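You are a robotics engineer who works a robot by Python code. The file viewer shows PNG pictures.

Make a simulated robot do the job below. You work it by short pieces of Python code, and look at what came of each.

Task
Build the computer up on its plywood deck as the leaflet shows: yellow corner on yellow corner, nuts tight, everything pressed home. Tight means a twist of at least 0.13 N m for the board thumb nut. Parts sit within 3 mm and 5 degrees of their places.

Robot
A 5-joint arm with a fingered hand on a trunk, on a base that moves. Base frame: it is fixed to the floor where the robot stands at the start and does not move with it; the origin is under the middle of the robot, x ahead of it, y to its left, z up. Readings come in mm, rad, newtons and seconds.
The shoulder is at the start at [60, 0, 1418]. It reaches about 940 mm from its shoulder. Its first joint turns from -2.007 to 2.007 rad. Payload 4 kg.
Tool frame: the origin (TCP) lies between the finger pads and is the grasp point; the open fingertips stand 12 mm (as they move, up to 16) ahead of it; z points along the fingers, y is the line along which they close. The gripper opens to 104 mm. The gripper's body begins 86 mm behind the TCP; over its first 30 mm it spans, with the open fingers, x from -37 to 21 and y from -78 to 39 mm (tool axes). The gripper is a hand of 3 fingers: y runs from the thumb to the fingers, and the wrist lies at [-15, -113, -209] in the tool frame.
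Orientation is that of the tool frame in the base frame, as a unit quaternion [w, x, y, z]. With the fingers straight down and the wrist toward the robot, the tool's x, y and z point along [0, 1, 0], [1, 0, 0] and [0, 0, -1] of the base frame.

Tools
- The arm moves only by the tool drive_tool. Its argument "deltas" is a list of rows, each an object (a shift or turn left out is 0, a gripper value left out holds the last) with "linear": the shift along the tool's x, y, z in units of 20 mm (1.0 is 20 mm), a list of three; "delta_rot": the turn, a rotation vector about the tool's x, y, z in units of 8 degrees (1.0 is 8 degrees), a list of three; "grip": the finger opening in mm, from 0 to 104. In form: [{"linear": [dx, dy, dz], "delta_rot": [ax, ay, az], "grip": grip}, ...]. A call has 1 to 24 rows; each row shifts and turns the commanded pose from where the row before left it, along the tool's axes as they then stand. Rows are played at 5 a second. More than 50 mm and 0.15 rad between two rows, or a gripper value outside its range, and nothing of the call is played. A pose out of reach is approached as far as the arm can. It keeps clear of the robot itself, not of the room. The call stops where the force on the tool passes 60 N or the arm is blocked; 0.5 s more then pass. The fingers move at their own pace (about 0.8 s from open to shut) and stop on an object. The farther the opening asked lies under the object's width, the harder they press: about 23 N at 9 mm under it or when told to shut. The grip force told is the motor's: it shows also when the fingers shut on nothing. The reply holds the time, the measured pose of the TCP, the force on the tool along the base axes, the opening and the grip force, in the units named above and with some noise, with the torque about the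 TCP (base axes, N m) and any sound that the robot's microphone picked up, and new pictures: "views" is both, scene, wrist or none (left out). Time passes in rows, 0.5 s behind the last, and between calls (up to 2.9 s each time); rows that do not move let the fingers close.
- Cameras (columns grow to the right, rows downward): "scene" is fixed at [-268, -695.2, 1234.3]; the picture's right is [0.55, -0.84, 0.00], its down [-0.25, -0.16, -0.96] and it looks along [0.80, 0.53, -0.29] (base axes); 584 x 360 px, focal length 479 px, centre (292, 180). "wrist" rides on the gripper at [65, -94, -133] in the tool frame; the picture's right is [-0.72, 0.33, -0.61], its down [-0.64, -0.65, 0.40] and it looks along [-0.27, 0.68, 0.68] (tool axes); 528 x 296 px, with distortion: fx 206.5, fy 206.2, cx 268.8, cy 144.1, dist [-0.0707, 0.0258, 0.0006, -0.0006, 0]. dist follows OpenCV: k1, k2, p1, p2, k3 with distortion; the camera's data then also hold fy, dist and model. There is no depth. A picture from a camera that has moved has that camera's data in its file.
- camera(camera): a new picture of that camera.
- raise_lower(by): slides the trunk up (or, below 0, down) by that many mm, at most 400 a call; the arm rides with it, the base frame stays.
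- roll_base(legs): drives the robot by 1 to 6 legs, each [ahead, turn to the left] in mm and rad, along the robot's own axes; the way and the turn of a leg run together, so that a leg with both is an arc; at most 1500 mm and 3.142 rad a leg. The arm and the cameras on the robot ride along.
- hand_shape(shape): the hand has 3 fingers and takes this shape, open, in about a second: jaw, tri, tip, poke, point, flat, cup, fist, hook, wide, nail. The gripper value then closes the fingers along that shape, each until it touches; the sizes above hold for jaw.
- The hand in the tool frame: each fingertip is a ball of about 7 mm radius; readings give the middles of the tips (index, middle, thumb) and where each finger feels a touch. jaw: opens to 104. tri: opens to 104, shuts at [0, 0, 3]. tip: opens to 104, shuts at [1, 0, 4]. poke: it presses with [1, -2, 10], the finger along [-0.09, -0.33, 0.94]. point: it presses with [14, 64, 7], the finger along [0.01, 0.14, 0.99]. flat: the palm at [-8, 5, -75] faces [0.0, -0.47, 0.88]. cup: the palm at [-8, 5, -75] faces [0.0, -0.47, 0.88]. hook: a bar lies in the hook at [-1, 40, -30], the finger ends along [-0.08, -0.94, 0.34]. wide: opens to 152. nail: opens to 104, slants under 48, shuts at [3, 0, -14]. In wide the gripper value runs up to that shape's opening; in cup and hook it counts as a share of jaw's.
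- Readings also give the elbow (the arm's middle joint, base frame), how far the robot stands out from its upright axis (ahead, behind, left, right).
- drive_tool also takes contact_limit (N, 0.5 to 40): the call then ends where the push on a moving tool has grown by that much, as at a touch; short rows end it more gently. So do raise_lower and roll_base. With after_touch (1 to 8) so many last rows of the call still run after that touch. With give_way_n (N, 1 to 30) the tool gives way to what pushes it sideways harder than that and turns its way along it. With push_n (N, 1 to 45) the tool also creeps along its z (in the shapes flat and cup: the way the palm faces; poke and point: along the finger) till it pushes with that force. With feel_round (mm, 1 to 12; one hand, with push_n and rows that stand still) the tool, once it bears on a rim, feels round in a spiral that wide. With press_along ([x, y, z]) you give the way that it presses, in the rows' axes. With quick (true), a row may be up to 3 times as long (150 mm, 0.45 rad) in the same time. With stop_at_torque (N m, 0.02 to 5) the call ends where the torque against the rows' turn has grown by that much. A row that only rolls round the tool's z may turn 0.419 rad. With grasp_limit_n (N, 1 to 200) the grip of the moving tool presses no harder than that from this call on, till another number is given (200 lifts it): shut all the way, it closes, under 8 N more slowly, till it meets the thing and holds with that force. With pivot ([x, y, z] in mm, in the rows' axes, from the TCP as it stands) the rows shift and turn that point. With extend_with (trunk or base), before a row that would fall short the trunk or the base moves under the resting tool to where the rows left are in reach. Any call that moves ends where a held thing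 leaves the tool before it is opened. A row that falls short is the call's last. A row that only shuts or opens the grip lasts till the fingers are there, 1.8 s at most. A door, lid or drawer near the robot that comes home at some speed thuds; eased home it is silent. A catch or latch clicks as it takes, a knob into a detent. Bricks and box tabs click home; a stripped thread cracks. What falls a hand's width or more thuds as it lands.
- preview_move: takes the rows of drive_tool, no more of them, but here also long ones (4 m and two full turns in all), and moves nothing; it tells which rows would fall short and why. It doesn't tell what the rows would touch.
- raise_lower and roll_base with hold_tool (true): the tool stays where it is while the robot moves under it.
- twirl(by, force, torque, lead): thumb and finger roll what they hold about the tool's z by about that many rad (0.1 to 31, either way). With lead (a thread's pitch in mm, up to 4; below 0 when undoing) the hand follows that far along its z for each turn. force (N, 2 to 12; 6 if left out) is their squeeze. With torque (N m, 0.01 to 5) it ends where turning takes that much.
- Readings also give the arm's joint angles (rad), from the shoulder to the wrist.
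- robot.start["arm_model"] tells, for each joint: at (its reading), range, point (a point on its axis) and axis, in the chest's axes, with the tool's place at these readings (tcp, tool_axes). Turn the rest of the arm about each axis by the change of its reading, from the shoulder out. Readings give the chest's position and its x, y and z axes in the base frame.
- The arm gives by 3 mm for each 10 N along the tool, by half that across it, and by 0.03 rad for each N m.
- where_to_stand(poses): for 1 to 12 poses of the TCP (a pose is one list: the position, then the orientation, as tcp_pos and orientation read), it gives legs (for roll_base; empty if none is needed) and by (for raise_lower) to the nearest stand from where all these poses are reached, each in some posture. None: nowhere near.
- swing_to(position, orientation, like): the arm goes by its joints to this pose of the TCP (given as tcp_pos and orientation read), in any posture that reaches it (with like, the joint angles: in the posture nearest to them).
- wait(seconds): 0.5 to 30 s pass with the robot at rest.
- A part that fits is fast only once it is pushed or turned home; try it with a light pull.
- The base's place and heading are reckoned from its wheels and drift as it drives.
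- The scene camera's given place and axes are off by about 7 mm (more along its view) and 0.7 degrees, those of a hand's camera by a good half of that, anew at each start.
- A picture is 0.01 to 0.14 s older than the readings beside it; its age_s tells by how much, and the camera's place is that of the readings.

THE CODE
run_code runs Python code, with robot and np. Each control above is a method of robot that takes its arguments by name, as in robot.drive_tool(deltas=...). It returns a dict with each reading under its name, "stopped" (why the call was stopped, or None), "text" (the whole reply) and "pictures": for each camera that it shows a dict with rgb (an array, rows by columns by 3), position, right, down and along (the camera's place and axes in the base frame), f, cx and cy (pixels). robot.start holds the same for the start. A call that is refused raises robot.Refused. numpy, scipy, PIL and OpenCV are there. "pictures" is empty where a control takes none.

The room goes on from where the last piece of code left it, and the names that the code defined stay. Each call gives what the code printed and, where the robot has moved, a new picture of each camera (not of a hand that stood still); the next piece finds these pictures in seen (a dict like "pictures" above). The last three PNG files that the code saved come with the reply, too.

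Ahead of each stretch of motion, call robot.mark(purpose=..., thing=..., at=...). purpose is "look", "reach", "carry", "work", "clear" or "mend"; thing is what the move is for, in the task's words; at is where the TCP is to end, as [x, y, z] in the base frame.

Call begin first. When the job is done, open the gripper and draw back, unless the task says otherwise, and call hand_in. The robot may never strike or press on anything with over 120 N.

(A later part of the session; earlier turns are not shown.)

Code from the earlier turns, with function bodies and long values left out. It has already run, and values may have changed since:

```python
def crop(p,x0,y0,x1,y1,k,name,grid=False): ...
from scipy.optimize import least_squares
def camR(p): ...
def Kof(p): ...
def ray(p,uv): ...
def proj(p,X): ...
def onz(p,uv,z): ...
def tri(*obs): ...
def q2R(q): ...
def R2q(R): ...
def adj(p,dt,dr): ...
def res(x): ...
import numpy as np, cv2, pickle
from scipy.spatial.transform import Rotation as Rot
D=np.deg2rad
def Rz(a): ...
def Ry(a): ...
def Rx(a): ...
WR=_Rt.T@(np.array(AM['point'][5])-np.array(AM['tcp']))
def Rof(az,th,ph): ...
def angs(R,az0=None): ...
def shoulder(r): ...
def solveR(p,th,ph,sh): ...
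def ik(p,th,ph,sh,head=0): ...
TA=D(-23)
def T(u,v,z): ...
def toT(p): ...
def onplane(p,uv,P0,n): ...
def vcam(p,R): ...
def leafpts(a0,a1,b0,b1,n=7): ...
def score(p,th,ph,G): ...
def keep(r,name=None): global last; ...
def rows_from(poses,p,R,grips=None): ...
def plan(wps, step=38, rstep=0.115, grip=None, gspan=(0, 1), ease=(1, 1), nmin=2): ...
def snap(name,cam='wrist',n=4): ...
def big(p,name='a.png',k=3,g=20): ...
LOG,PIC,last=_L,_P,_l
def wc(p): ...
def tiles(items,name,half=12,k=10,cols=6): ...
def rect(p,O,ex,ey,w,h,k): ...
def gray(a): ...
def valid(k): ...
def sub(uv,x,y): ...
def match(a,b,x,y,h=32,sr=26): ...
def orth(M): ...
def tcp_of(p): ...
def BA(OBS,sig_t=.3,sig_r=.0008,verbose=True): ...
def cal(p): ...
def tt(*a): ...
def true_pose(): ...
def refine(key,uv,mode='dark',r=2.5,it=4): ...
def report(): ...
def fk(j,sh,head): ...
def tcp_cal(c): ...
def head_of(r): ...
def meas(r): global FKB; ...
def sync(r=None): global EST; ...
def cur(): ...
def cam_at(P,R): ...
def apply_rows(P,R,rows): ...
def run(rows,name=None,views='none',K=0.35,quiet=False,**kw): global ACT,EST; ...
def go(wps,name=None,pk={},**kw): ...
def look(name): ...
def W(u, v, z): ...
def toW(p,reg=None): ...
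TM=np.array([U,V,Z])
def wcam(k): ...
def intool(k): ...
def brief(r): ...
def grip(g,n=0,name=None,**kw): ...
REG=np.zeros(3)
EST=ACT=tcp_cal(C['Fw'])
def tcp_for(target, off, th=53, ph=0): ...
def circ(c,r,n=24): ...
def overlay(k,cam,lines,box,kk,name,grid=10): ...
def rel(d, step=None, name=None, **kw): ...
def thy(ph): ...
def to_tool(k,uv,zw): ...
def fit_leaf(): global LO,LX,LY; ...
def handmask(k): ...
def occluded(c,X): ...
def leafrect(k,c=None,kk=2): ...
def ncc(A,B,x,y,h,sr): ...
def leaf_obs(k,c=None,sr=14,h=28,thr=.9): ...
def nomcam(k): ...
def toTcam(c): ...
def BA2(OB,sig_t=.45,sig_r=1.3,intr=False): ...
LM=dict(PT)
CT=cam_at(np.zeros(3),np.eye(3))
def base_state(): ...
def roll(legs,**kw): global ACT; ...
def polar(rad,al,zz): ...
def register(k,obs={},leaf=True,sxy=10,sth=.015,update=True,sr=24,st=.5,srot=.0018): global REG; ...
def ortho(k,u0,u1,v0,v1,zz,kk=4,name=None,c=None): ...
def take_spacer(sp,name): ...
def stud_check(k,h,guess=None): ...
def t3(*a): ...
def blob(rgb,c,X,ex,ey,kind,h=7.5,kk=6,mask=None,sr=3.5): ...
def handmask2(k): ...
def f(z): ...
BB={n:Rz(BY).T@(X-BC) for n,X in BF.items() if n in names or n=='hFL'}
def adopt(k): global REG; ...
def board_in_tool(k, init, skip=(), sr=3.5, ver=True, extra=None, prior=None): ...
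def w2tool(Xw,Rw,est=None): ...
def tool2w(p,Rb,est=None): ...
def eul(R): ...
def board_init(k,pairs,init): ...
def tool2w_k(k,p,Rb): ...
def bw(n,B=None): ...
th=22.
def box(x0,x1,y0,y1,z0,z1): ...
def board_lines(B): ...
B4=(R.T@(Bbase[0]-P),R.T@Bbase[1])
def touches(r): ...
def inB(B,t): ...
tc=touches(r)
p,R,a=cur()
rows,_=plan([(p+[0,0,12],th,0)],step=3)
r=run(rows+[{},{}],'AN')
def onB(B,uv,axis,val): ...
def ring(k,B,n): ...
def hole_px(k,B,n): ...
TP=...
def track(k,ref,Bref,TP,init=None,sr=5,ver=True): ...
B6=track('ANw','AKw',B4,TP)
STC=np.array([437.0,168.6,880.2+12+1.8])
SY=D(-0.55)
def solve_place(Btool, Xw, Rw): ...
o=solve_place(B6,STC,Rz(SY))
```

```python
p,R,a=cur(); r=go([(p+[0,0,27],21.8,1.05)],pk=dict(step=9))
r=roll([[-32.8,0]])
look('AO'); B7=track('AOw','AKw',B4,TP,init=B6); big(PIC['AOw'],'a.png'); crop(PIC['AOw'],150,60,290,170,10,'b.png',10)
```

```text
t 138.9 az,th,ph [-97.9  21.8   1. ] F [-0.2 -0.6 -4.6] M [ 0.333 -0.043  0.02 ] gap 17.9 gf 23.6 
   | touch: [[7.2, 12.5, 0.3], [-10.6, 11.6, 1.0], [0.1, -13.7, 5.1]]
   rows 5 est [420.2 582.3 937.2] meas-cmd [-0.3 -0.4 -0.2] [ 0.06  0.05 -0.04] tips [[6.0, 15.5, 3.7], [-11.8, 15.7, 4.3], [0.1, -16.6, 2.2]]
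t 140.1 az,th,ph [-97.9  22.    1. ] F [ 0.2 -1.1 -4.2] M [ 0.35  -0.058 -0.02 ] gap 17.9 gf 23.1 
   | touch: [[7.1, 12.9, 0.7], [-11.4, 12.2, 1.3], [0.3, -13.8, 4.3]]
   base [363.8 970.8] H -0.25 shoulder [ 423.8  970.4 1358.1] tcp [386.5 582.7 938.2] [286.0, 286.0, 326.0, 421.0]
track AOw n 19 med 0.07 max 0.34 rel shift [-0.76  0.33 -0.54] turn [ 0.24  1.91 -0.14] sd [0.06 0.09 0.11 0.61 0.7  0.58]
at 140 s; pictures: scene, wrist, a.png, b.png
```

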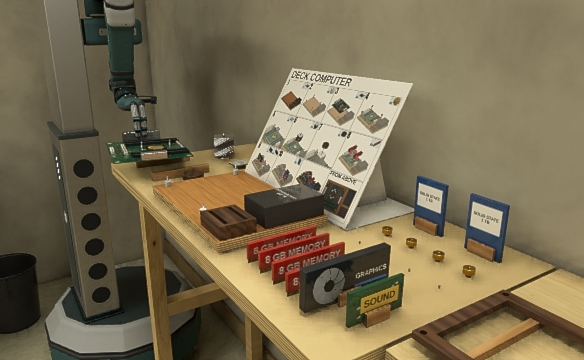

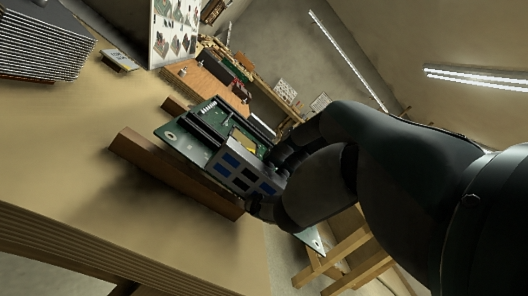

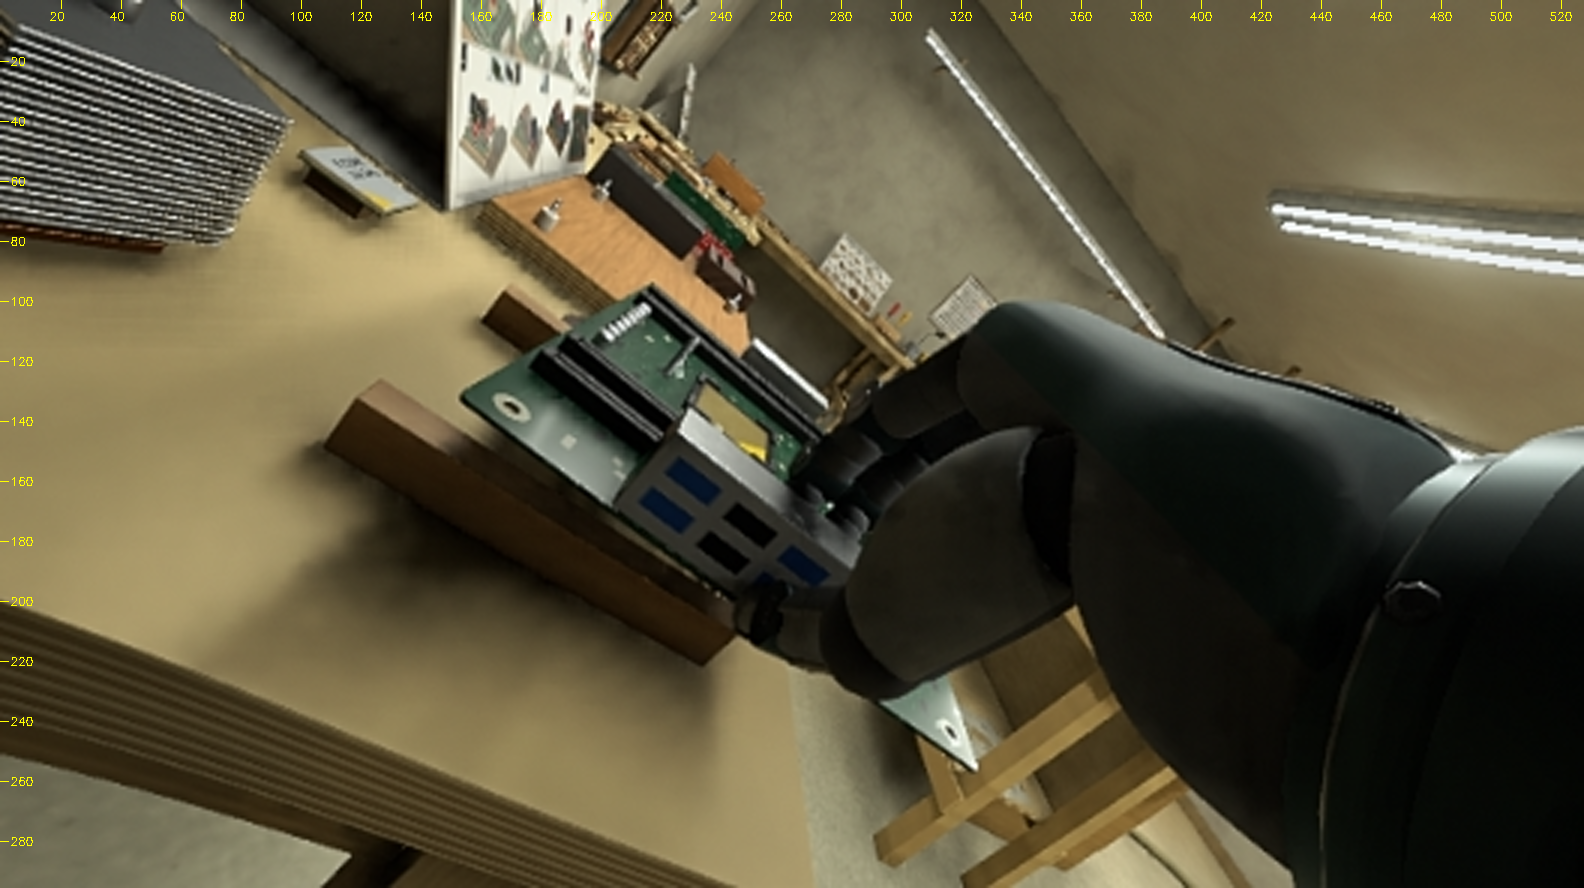

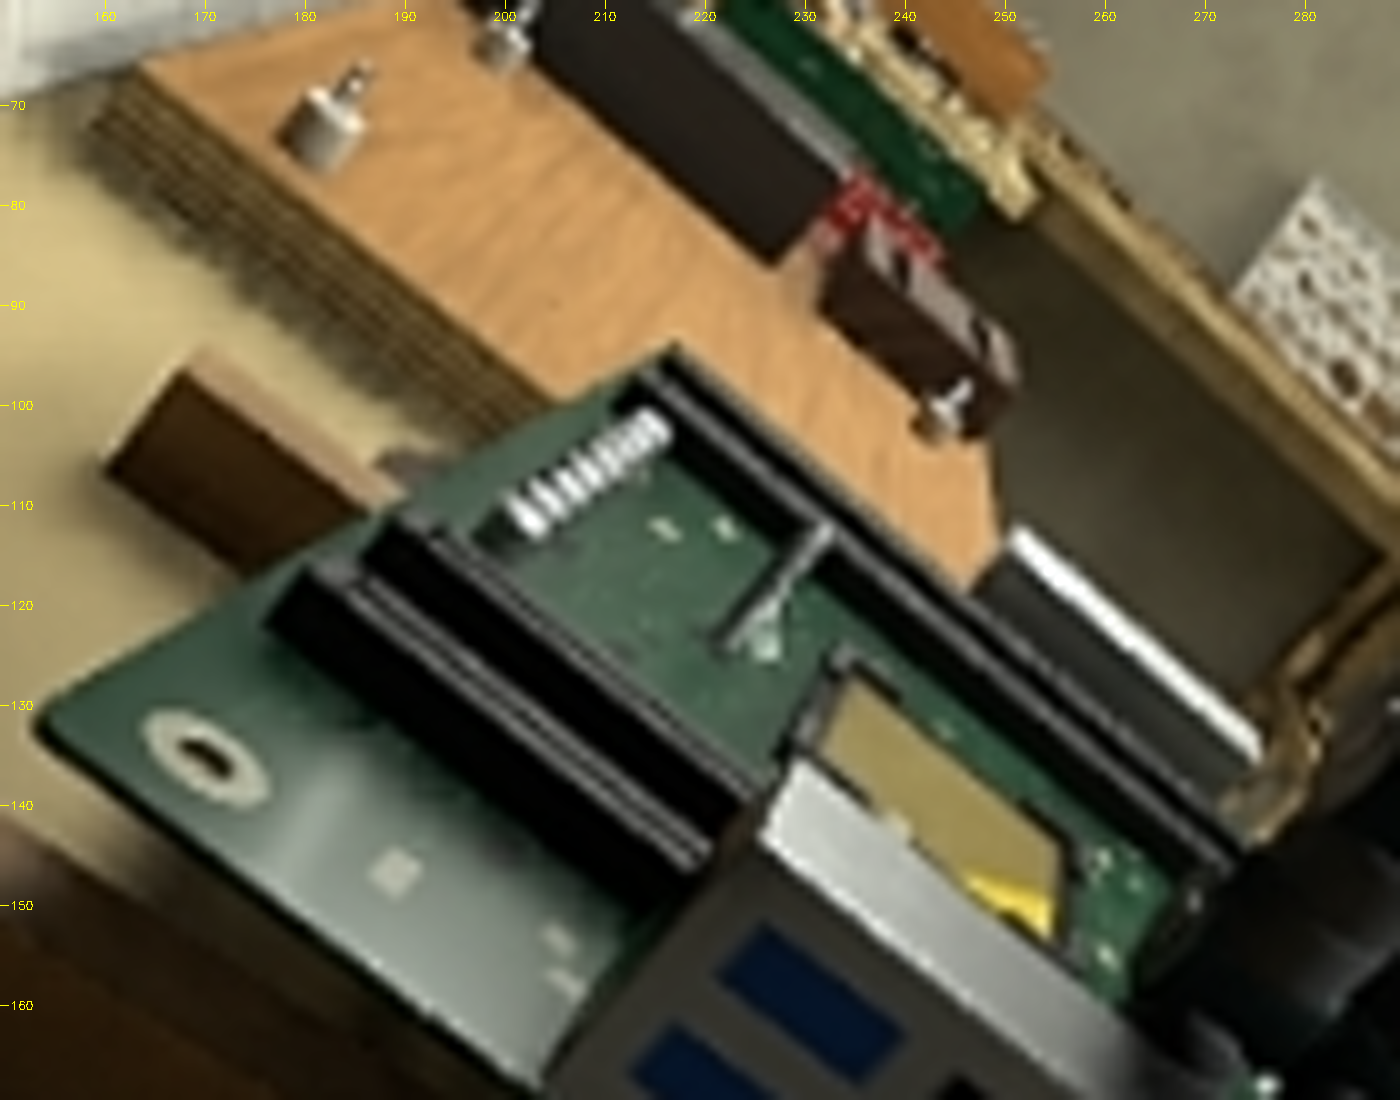

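```python
for n in('FL','BL','FR','BR'):
    sx=-85 if n[0]=='F' else 85; sy=104 if n[1]=='L' else -104
    LM['s'+n+'t']=np.r_[(STC+Rz(SY)@[sx,sy,0])[:2],903.2]; LM['c'+n]=np.r_[LM['s'+n+'t'][:2],892.2]
o={'sBLt':(185.5,66.6),'cBL':(183,70.3),'sBRt':(202.2,60.3),'sFRt':(245.9,98.3),'cFR':(244.4,100.7)}
c=register('AOw',o,sxy=2,sth=.005)
tiles([('AOw',proj(c,LM[n]),n) for n in o],'b.png',half=9,k=12)
o=solve_place(B7,STC,Rz(SY)); print(toW(o[0]),o[1:])
def board_target(B,Xw,th,ph):
    tg=tcp_for(W(*Xw),B[0],th,ph); R,_=solveR(tg,D(th),D(ph),shoulder(last)); print('board would be',eul(tool2w(*B,est=(tg,R))[1])); return tg
tg=board_target(B7,STC+[0,0,26],21.8,1.05); tg=board_target(B7,STC+[0,0,26],21.8,1.7)
```

```text
reg AOw leaf 0 drift [ 0.  -0.2] -0.02 extra [ 0.04 -0.03 -0.02] [-0.8 -0.5 -0.5] rms 0.33 [[0.2, -0.1], [-0.5, 0.4], [0.4, -0.4], [0.3, -0.1], [-0.5, 0.0]]
   tcp [386.6 582.8 938.2] shoulder [ 423.8  970.5 1358.1] H -0.23
[439.438 273.704 909.63 ] (np.float64(21.824211796733742), np.float64(1.7770997834783286), np.float64(-89.82928774689178), np.float64(-2.645340512804263), np.float64(-2.645406487700304))
board would be [-0.03  0.67 -0.46]
board would be [-0.02  0.07 -0.71]
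at 140 s; pictures: b.png
```

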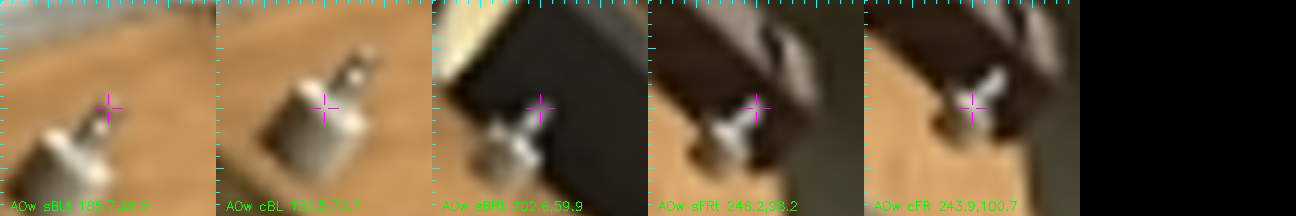

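```python
tg=board_target(B7,STC+[0,0,23],21.8,1.3); p=cur()[0]
r=go([((p+tg)/2+[0,0,4],21.8,1.2),(tg,21.8,1.3)],'AP',pk=dict(step=36))
B8=track('APw','AKw',B4,TP,init=B7); print(tool2w(*B8)[0],eul(tool2w(*B8)[1]))
def stud_lines(c_or_none=None):
    L=[]
    for n in('FL','BL','FR','BR'):
        X=LM['s'+n+'t']; L+=[circ(X,2),circ(X-[0,0,11],6),circ(X-[0,0,23],6),np.array([X,X-[0,0,11]])]
    return L
overlay('APw',wcam('APw'),[(l,1) for l in stud_lines()],(130,80,340,290),6,'a.png'); crop(PIC['APs'],140,130,290,230,10,'b.png',10)
```

```text
board would be [-0.03  0.44 -0.55]
t 143.4 az,th,ph [-90.1  21.9   1.1] F [-0.1  0.2 -5.1] M [ 0.361  0.045 -0.01 ] gap 17.1 gf 22.9 
   | touch: [[6.5, 11.3, 0.2], [-10.3, 11.5, 1.5], [-1.1, -14.5, 4.3]]
   rows 11 est [439.7 273.6 932.1] meas-cmd [ 0.4 -0.2 -1.3] [ 0.08  0.19 -0.06] tips [[6.4, 13.8, 3.2], [-10.6, 16.8, 4.1], [-0.7, -18.3, 2.2]]
track APw n 15 med 0.11 max 0.36 rel shift [ 6.17  0.78 -0.12] turn [-0.5   2.52  3.86] sd [0.1  0.18 0.22 0.95 1.44 1.04]
[444.022 168.93  917.105] [-0.8   1.11  3.42]
at 143 s; pictures: scene, wrist, a.png, b.png
```

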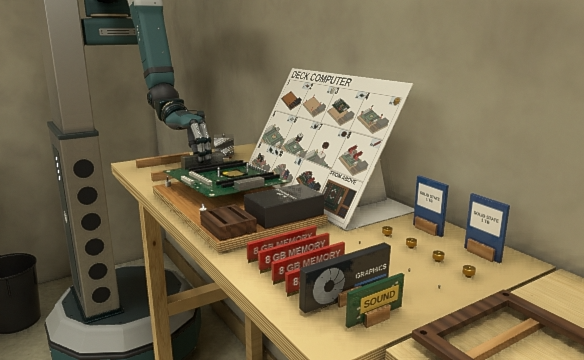

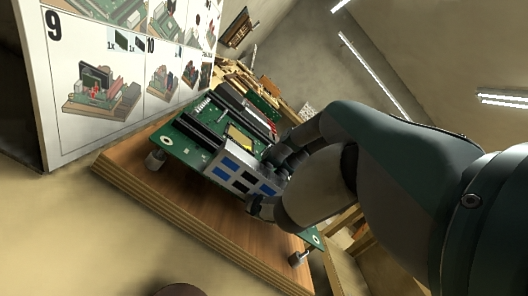

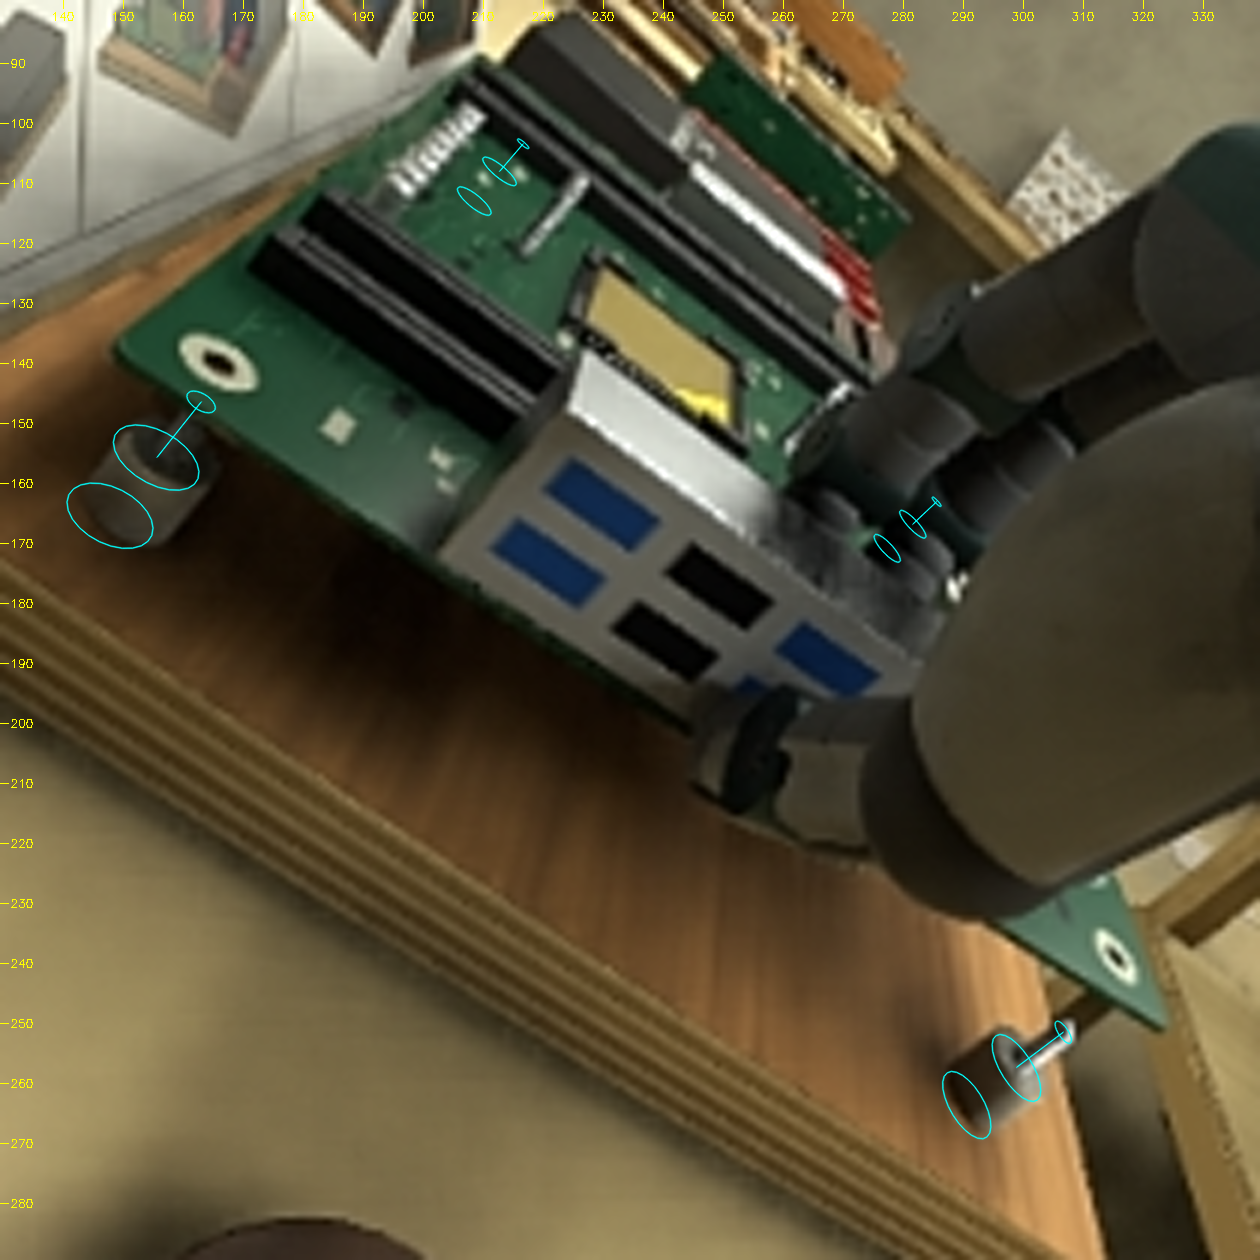

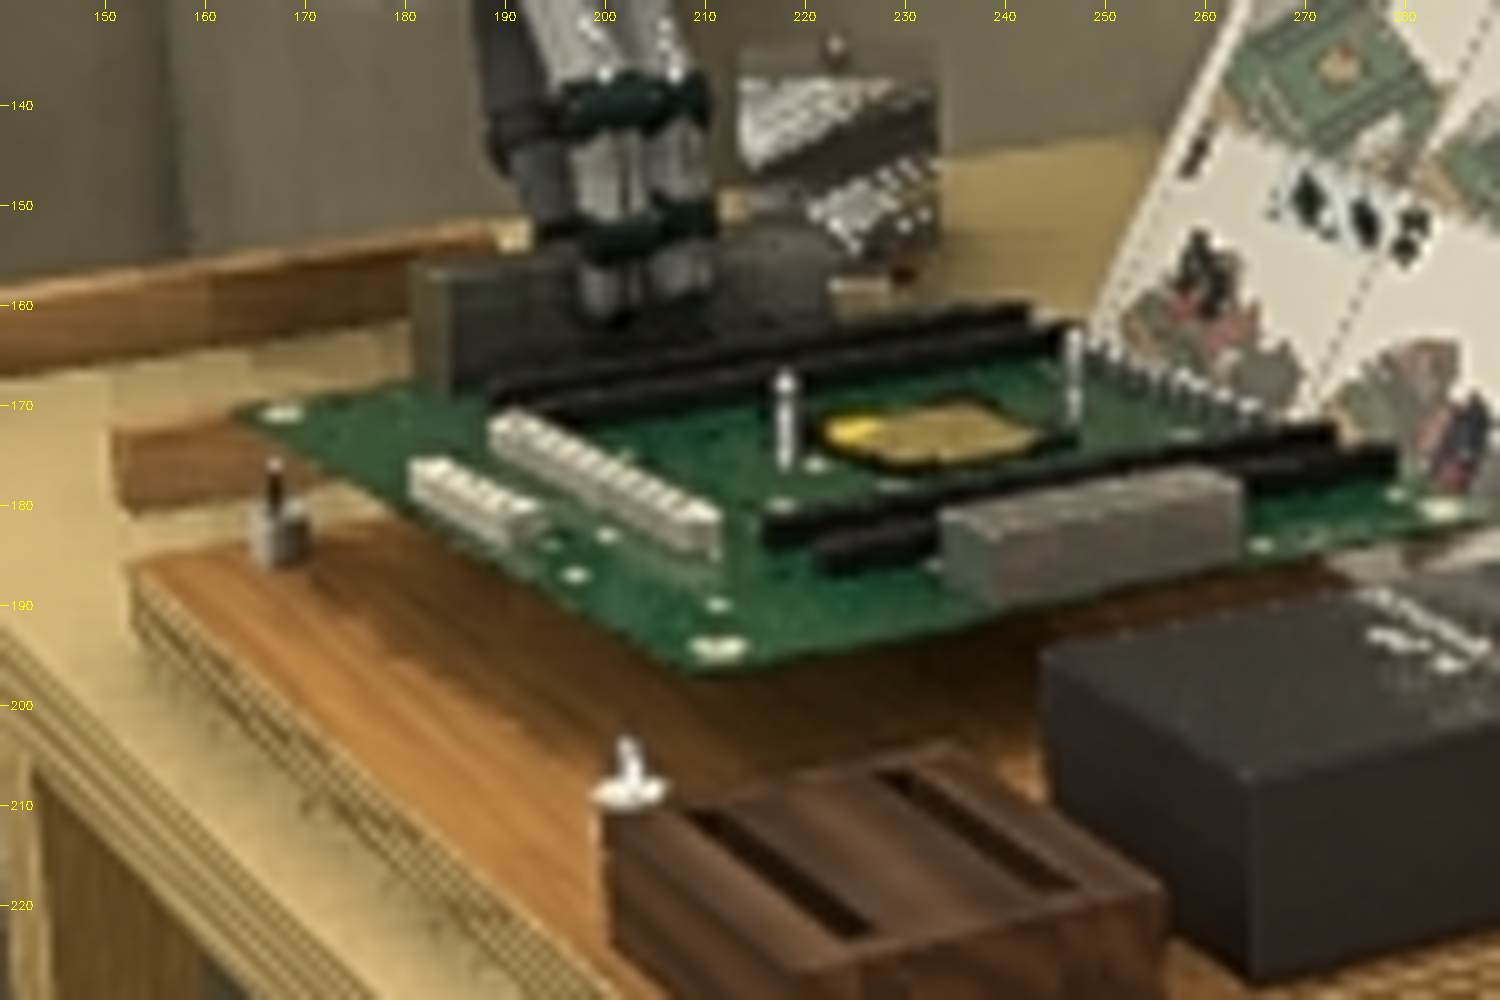

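```python
c=register('APw',{'sFLt':(307.5,251),'cFL':(299.8,257.3)},sxy=3,sth=.005,st=.8)
im=PIC['APw']['rgb']; PIC['tmp']=dict(PIC['APw'],rgb=(255*(im/255.)**.55).astype(np.uint8))
overlay('tmp',c,[(l,1) for l in stud_lines()],(135,125,185,175),18,'a.png',5)
overlay('tmp',c,[(l,1) for l in stud_lines()],(280,225,330,275),18,'b.png',5)
hb=ring('APw',B8,'hBL');hf=refine('APw',proj(CT,B8[0]+B8[1]@BB['hFL']),r=2.5); print(hb,hf,proj(CT,B8[0]+B8[1]@BB['hBL']),proj(CT,B8[0]+B8[1]@BB['hFL']))
B8b=board_in_tool('APw',B8,extra=[(BB['hBL'],hb),(BB['hFL'],hf)],sr=2.5)
overlay('APw',CT,board_lines(B8b),(140,80,330,260),6,'c.png')
for B in(B8,B8b):
    X,Rw=tool2w_k('APw',*B); print(X,eul(Rw),[(X+Rw@BB['h'+n]-LM['s'+n+'t']).round(1) for n in('BL','FL','BR','FR')])
cs=wcam('APs'); print([proj(cs,X+Rw@BB['h'+n]) for n in('FL','FR','BR')],[refine('APs',uv,'l',r=3.5) for uv in((167.5,170.8),(211,194),(283.5,180.3))])
```

```text
reg APw leaf 20 drift [-2.  -0.9] 0.06 extra [-0.58  0.37  0.05] [ 0.5 -0.7  1.9] rms 0.12 [[0.1, -0.0], [0.0, -0.5]]
   tcp [441.  274.5 932.1] shoulder [ 427.8  970.2 1358. ] H -0.27
[166.053 139.999] [315.543 239.107] [167.623 139.76 ] [315.727 239.313]
board APw n 8 good 8 med 0.05 shift [ 0.71 -0.57  0.24] turn deg [ 0.1  -0.34 -0.17] sd [0.12 0.17 0.21 1.51 1.65 0.98]
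[445.101 169.869 916.457] [-0.77  1.22  3.34] [array([ 1. ,  6.8, 10.1]), array([ 1.2, -4.7, 13.8]), array([15.2,  7.3, 12.7]), array([15.2, -4.3, 16.4])]
[445.827 170.226 915.964] [-0.66  1.6   3.32] [array([1.8, 7.1, 9.3]), array([ 2. , -4.3, 14.1]), array([15.8,  7.6, 11.5]), array([15.9, -3.9, 16.3])]
[array([167.93 , 170.558]), array([210.555, 194.473]), array([283.246, 180.589])] [array([167.434, 170.572]), array([211.655, 194.268]), array([283.743, 180.447])]
at 143 s; pictures: a.png, b.png, c.png
```

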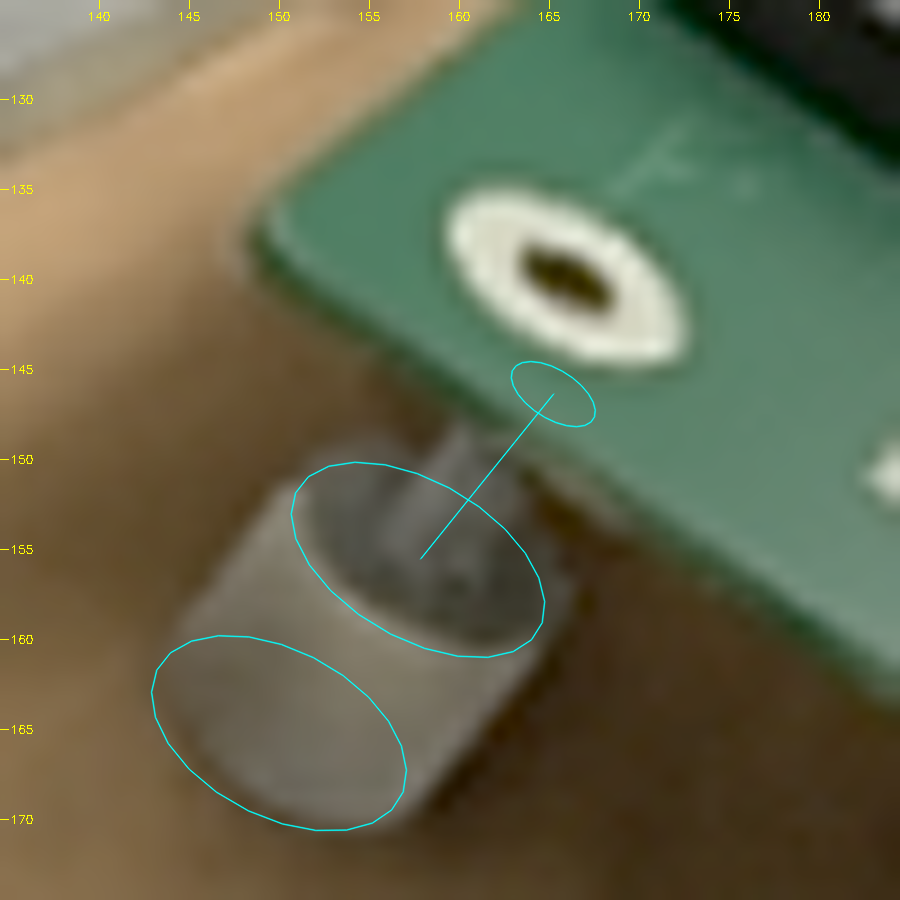

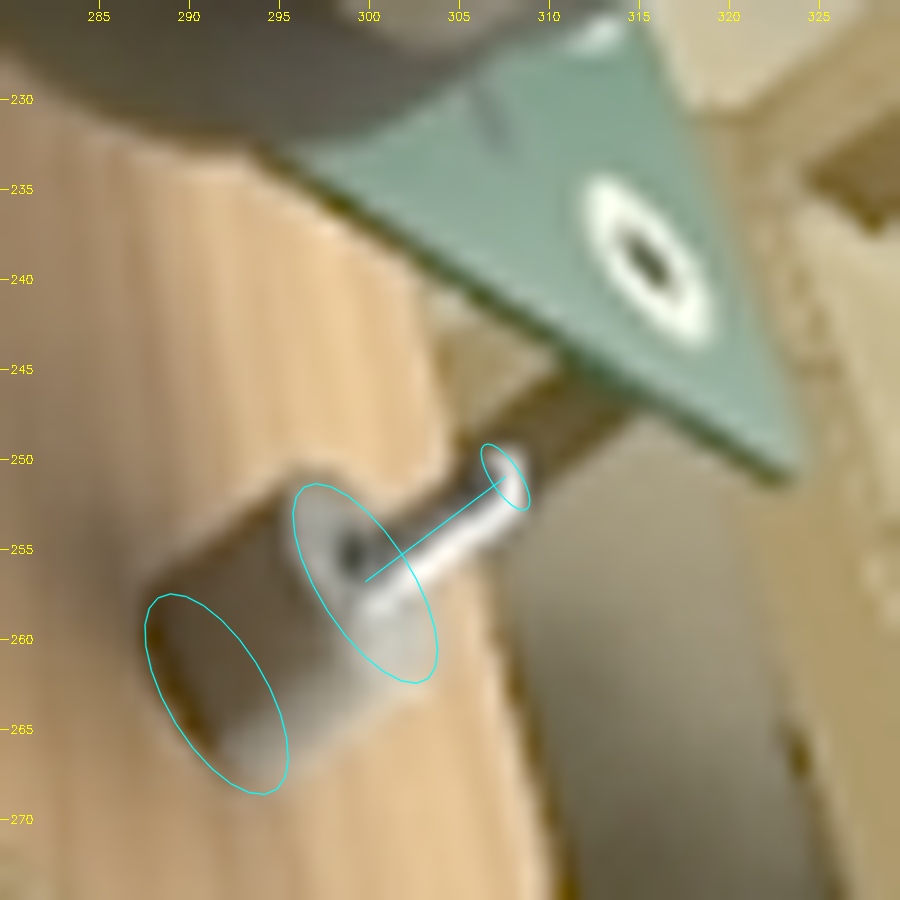

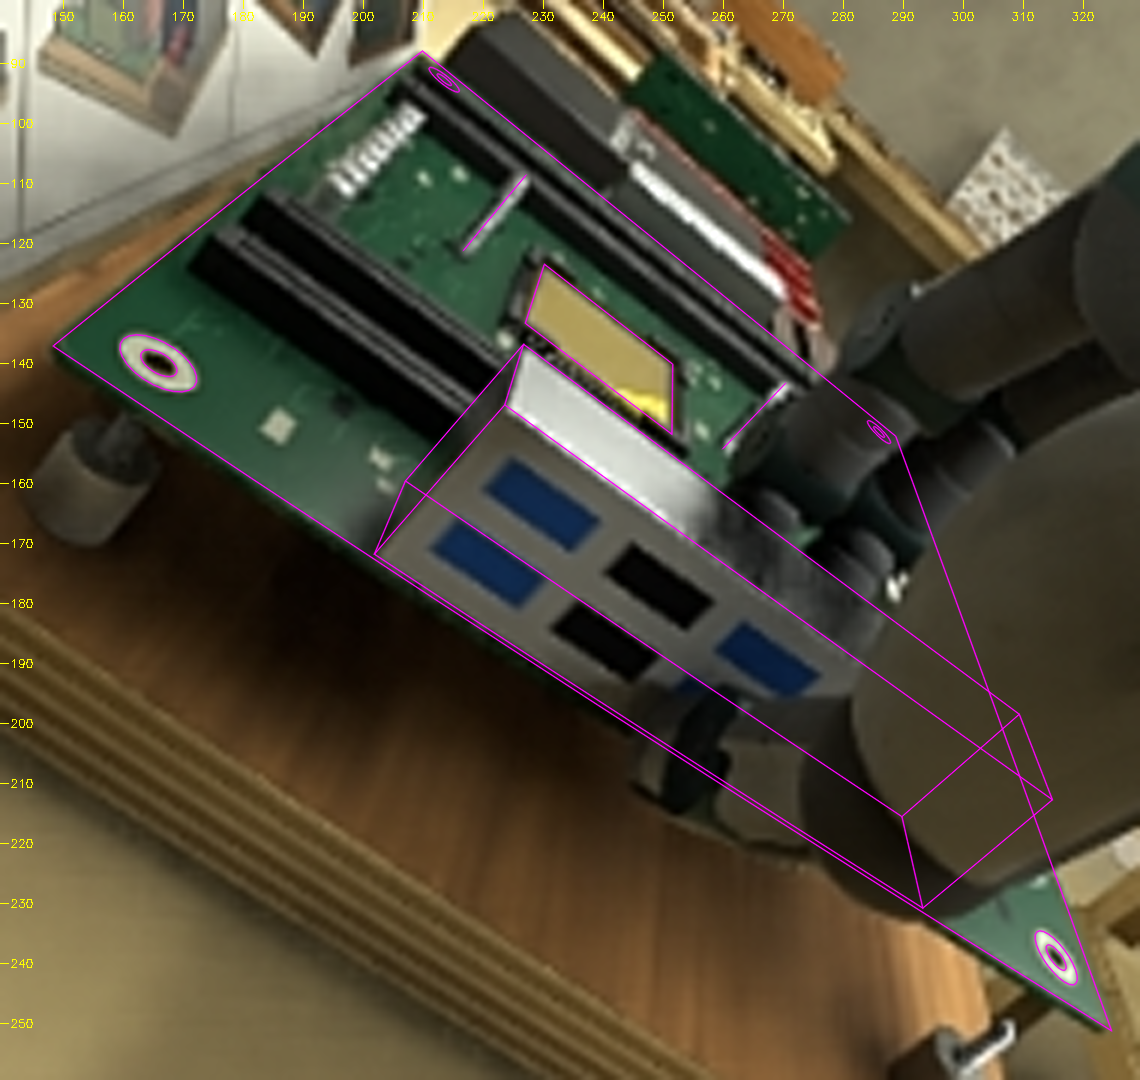

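```python
for n in('FL','BL','FR','BR'): LM['b'+n]=np.r_[LM['s'+n+'t'][:2],880.2]
c=register('APw',{'sFLt':(307.6,251.2),'cFL':(299.8,257.1),'cBL':(158.5,155.0),'bBL':(150.2,165.2),'bFL':(291.4,262.8)},leaf=False,sxy=3,sth=.003,st=2,srot=.002,update=False)
X,Rw=tool2w_k('APw',*B8b); dH={n:(X+Rw@BB['h'+n]-LM['s'+n+'t']) for n in('BL','FL','BR','FR')}; print(X,eul(Rw),{n:d.round(1).tolist() for n,d in dH.items()})
P,R=EST; hT=B8b[0]+B8b[1]@BB['hBL']; hB=P+R@hT; studB=hB-Rz(REG[2])@T(*dH['BL'])
th2,ph2=20.5,0.8
tg=tcp_for(studB+[0,0,2+3.0],hT,th2,ph2); Rn,_=solveR(tg,D(th2),D(ph2),shoulder(last))
print([toT(tg+Rn@(B8b[0]+B8b[1]@BB['h'+n])-studB).round(1) for n in('BL','FL','BR','FR')])
r=go([(tg,th2,ph2)],'AQ',pk=dict(step=3.5,rstep=.01))
c=register('AQw',{},sxy=1,sth=.002,st=.5,update=False)
PIC['tmp']=dict(PIC['AQw'],rgb=(255*(PIC['AQw']['rgb']/255.)**.55).astype(np.uint8))
overlay('tmp',c,[(l,1) for l in stud_lines()],(135,118,190,170),18,'a.png',5)
overlay('tmp',c,[(l,1) for l in stud_lines()],(280,222,332,272),18,'b.png',5)
hb=ring('AQw',B8b,'hBL');hf=refine('AQw',proj(CT,B8b[0]+B8b[1]@BB['hFL']),r=2.5); print(hb,hf)
B9=board_in_tool('AQw',B8b,extra=[(BB['hBL'],hb),(BB['hFL'],hf)],sr=2.5)
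X,Rw=tool2w_k('AQw',*B9); dH={n:(X+Rw@BB['h'+n]-LM['s'+n+'t']) for n in('BL','FL','BR','FR')}; print(X,eul(Rw),{n:d.round(1).tolist() for n,d in dH.items()})
```

```text
reg APw leaf 0 drift [ 0.6 -0.2] -0.07 extra [-0.2   0.62  0.13] [-0.4  0.1  1.8] rms 0.24 [[-0.0, -0.2], [0.0, -0.2], [-0.4, 0.5], [0.2, -0.1], [0.2, 0.2]]
   tcp [441.3 274.7 932.1] shoulder [ 427.8  970.2 1358. ] H -0.27
[446.103 170.454 916.051] [-0.67  1.58  3.46] {'BL': [1.8, 7.5, 9.4], 'FL': [2.0, -4.3, 14.1], 'BR': [16.4, 8.0, 11.6], 'FR': [16.4, -3.9, 16.4]}
[array([ 0., -0.,  5.]), array([-169.7,  -10.4,   11. ]), array([  13. , -207.4,   12. ]), array([-156.8, -217.9,   18. ])]
t 145.3 az,th,ph [-90.3  20.5   0.8] F [ 0.5  0.  -3.8] M [ 0.343  0.037 -0.01 ] gap 16.3 gf 23.1 
   | touch: [[8.3, 11.5, 0.4], [-11.0, 9.9, 0.7], [1.2, -14.7, 4.6]]
   rows 4 est [439.6 267.6 928.5] meas-cmd [0.7 0.4 0.1] [-0.01  0.08  0.09] tips [[8.1, 14.4, 4.7], [-10.4, 14.6, 4.7], [0.7, -18.1, 3.1]]
reg AQw leaf 21 drift [-0.  -0.6] -0.06 extra [-0.18  0.22 -0.07] [-0.6 -0.2  0.7] rms 0.09 []
   tcp [440.3 268.2 928.5] shoulder [ 427.9  970.2 1358. ] H -0.27
None [315.969 239.443]
Traceback (most recent call last):
  File "code88", line 15, in <module>
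    B9=board_in_tool('AQw',B8b,extra=[(BB['hBL'],hb),(BB['hFL'],hf)],sr=2.5)
ValueError: setting an array element with a sequence. The requested array has an inhomogeneous shape after 1 dimensions. The detected shape was (4,) + inhomogeneous part.
at 145 s; pictures: scene, wrist, a.png, b.png
```

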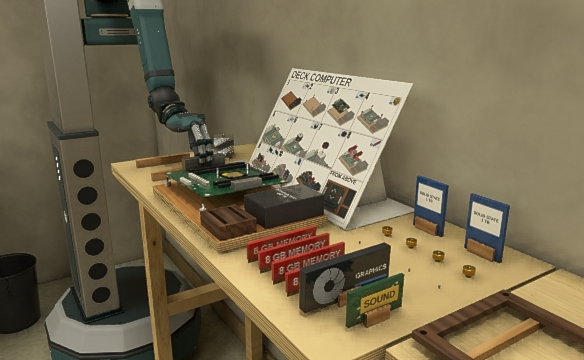

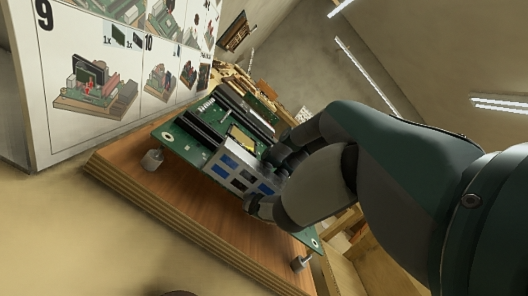

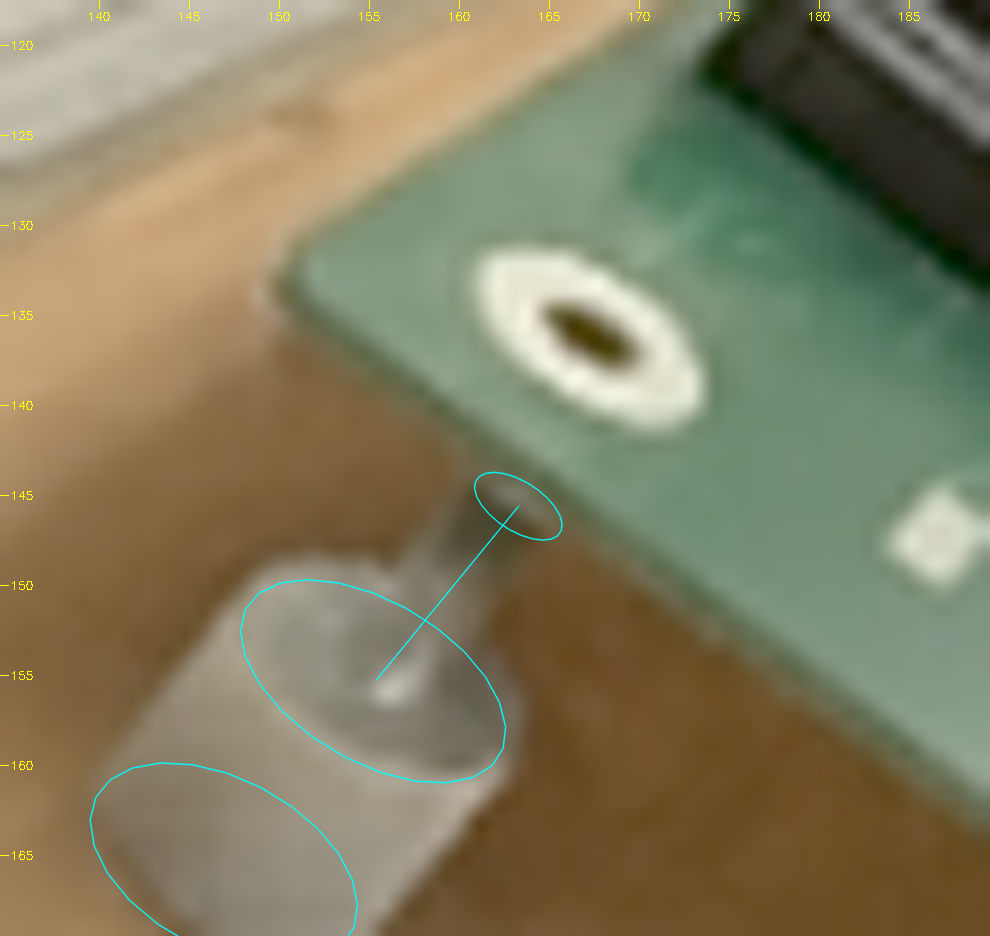

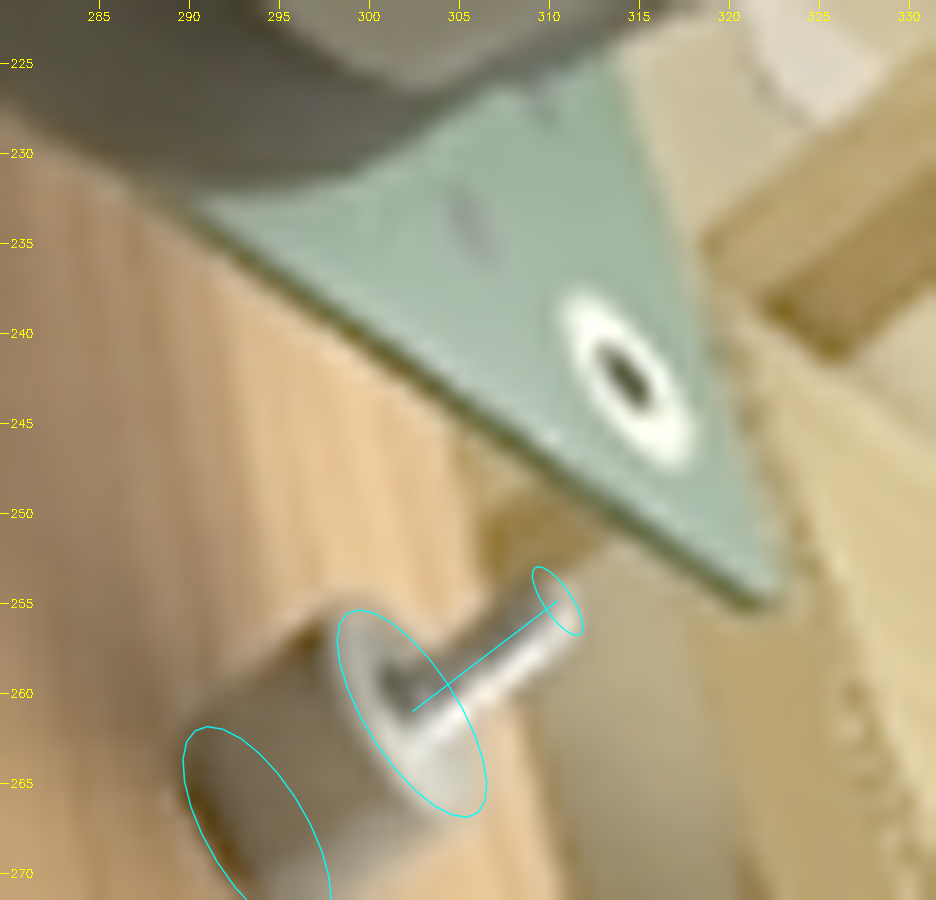

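```python
import inspect
look('AR')
big(PIC['ARw'],'a.png')
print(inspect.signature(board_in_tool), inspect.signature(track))
try:
    B9=board_in_tool('ARw',B8b,extra=[(BB['hBL'],(167.3,136.2)),(BB['hFL'],(314.3,242.5))])
    print(B9)
except Exception as e:
    import traceback; traceback.print_exc()
```

```text
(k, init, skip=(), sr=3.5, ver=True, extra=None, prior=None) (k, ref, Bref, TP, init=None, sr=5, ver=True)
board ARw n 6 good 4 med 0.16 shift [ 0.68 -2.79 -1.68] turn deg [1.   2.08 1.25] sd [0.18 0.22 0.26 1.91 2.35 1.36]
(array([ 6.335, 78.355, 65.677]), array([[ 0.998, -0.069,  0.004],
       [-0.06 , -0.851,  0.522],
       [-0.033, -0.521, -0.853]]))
at 145 s; pictures: a.png
```

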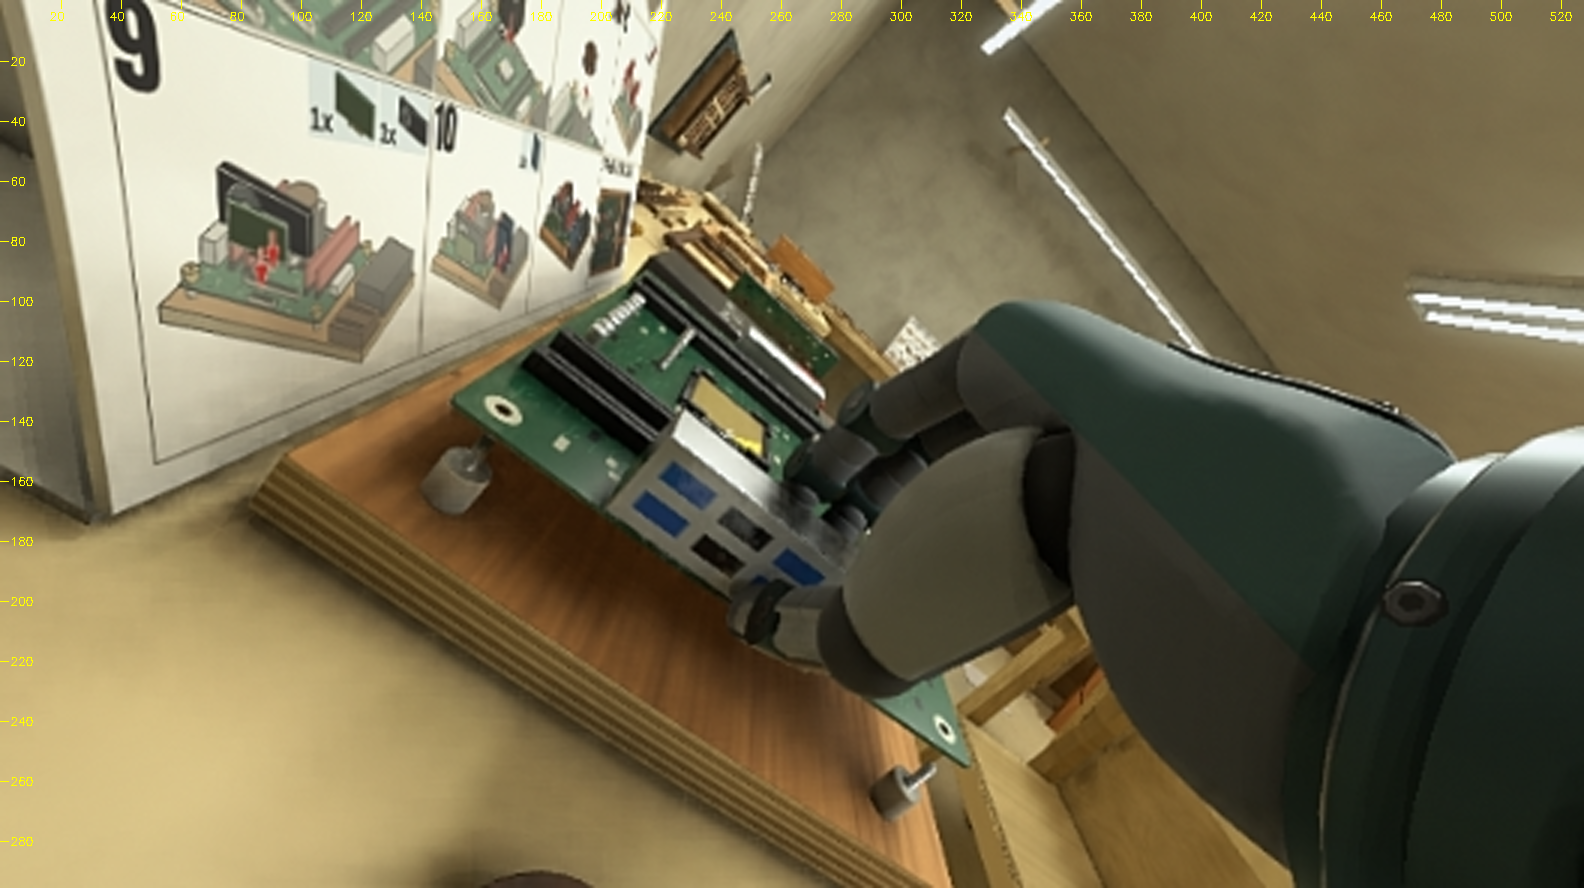

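```python
register('ARw',update=False)
X,Rw=tool2w_k('ARw',*B9)
print(X,eul(Rw))
for n in ['FL','BL','FR','BR']: print(n,(X+Rw@BB['h'+n]-LM['s'+n+'t']).round(1))
overlay('ARw',CT,board_lines(B9),(135,75,335,275),6,'a.png')
overlay('ARw',wcam('ARw'),stud_lines(),(135,75,335,275),6,'b.png')
big(PIC['ARs'],'c.png')
```

```text
reg ARw leaf 21 drift [ 0.5 -0.7] -0.1 extra [-0.13  0.14  0.04] [-0.2 -0.4  0.6] rms 0.08 []
   tcp [440.3 268.4 928.5] shoulder [ 427.9  970.2 1358. ] H -0.27
[445.869 166.928 915.233] [-1.1  -0.46  3.42]
FL [ 1.8 -7.8  9.4]
BL [ 1.7  4.  10.7]
FR [16.1 -7.4 13.4]
BR [16.1  4.5 14.7]
at 145 s; pictures: a.png, b.png, c.png
```

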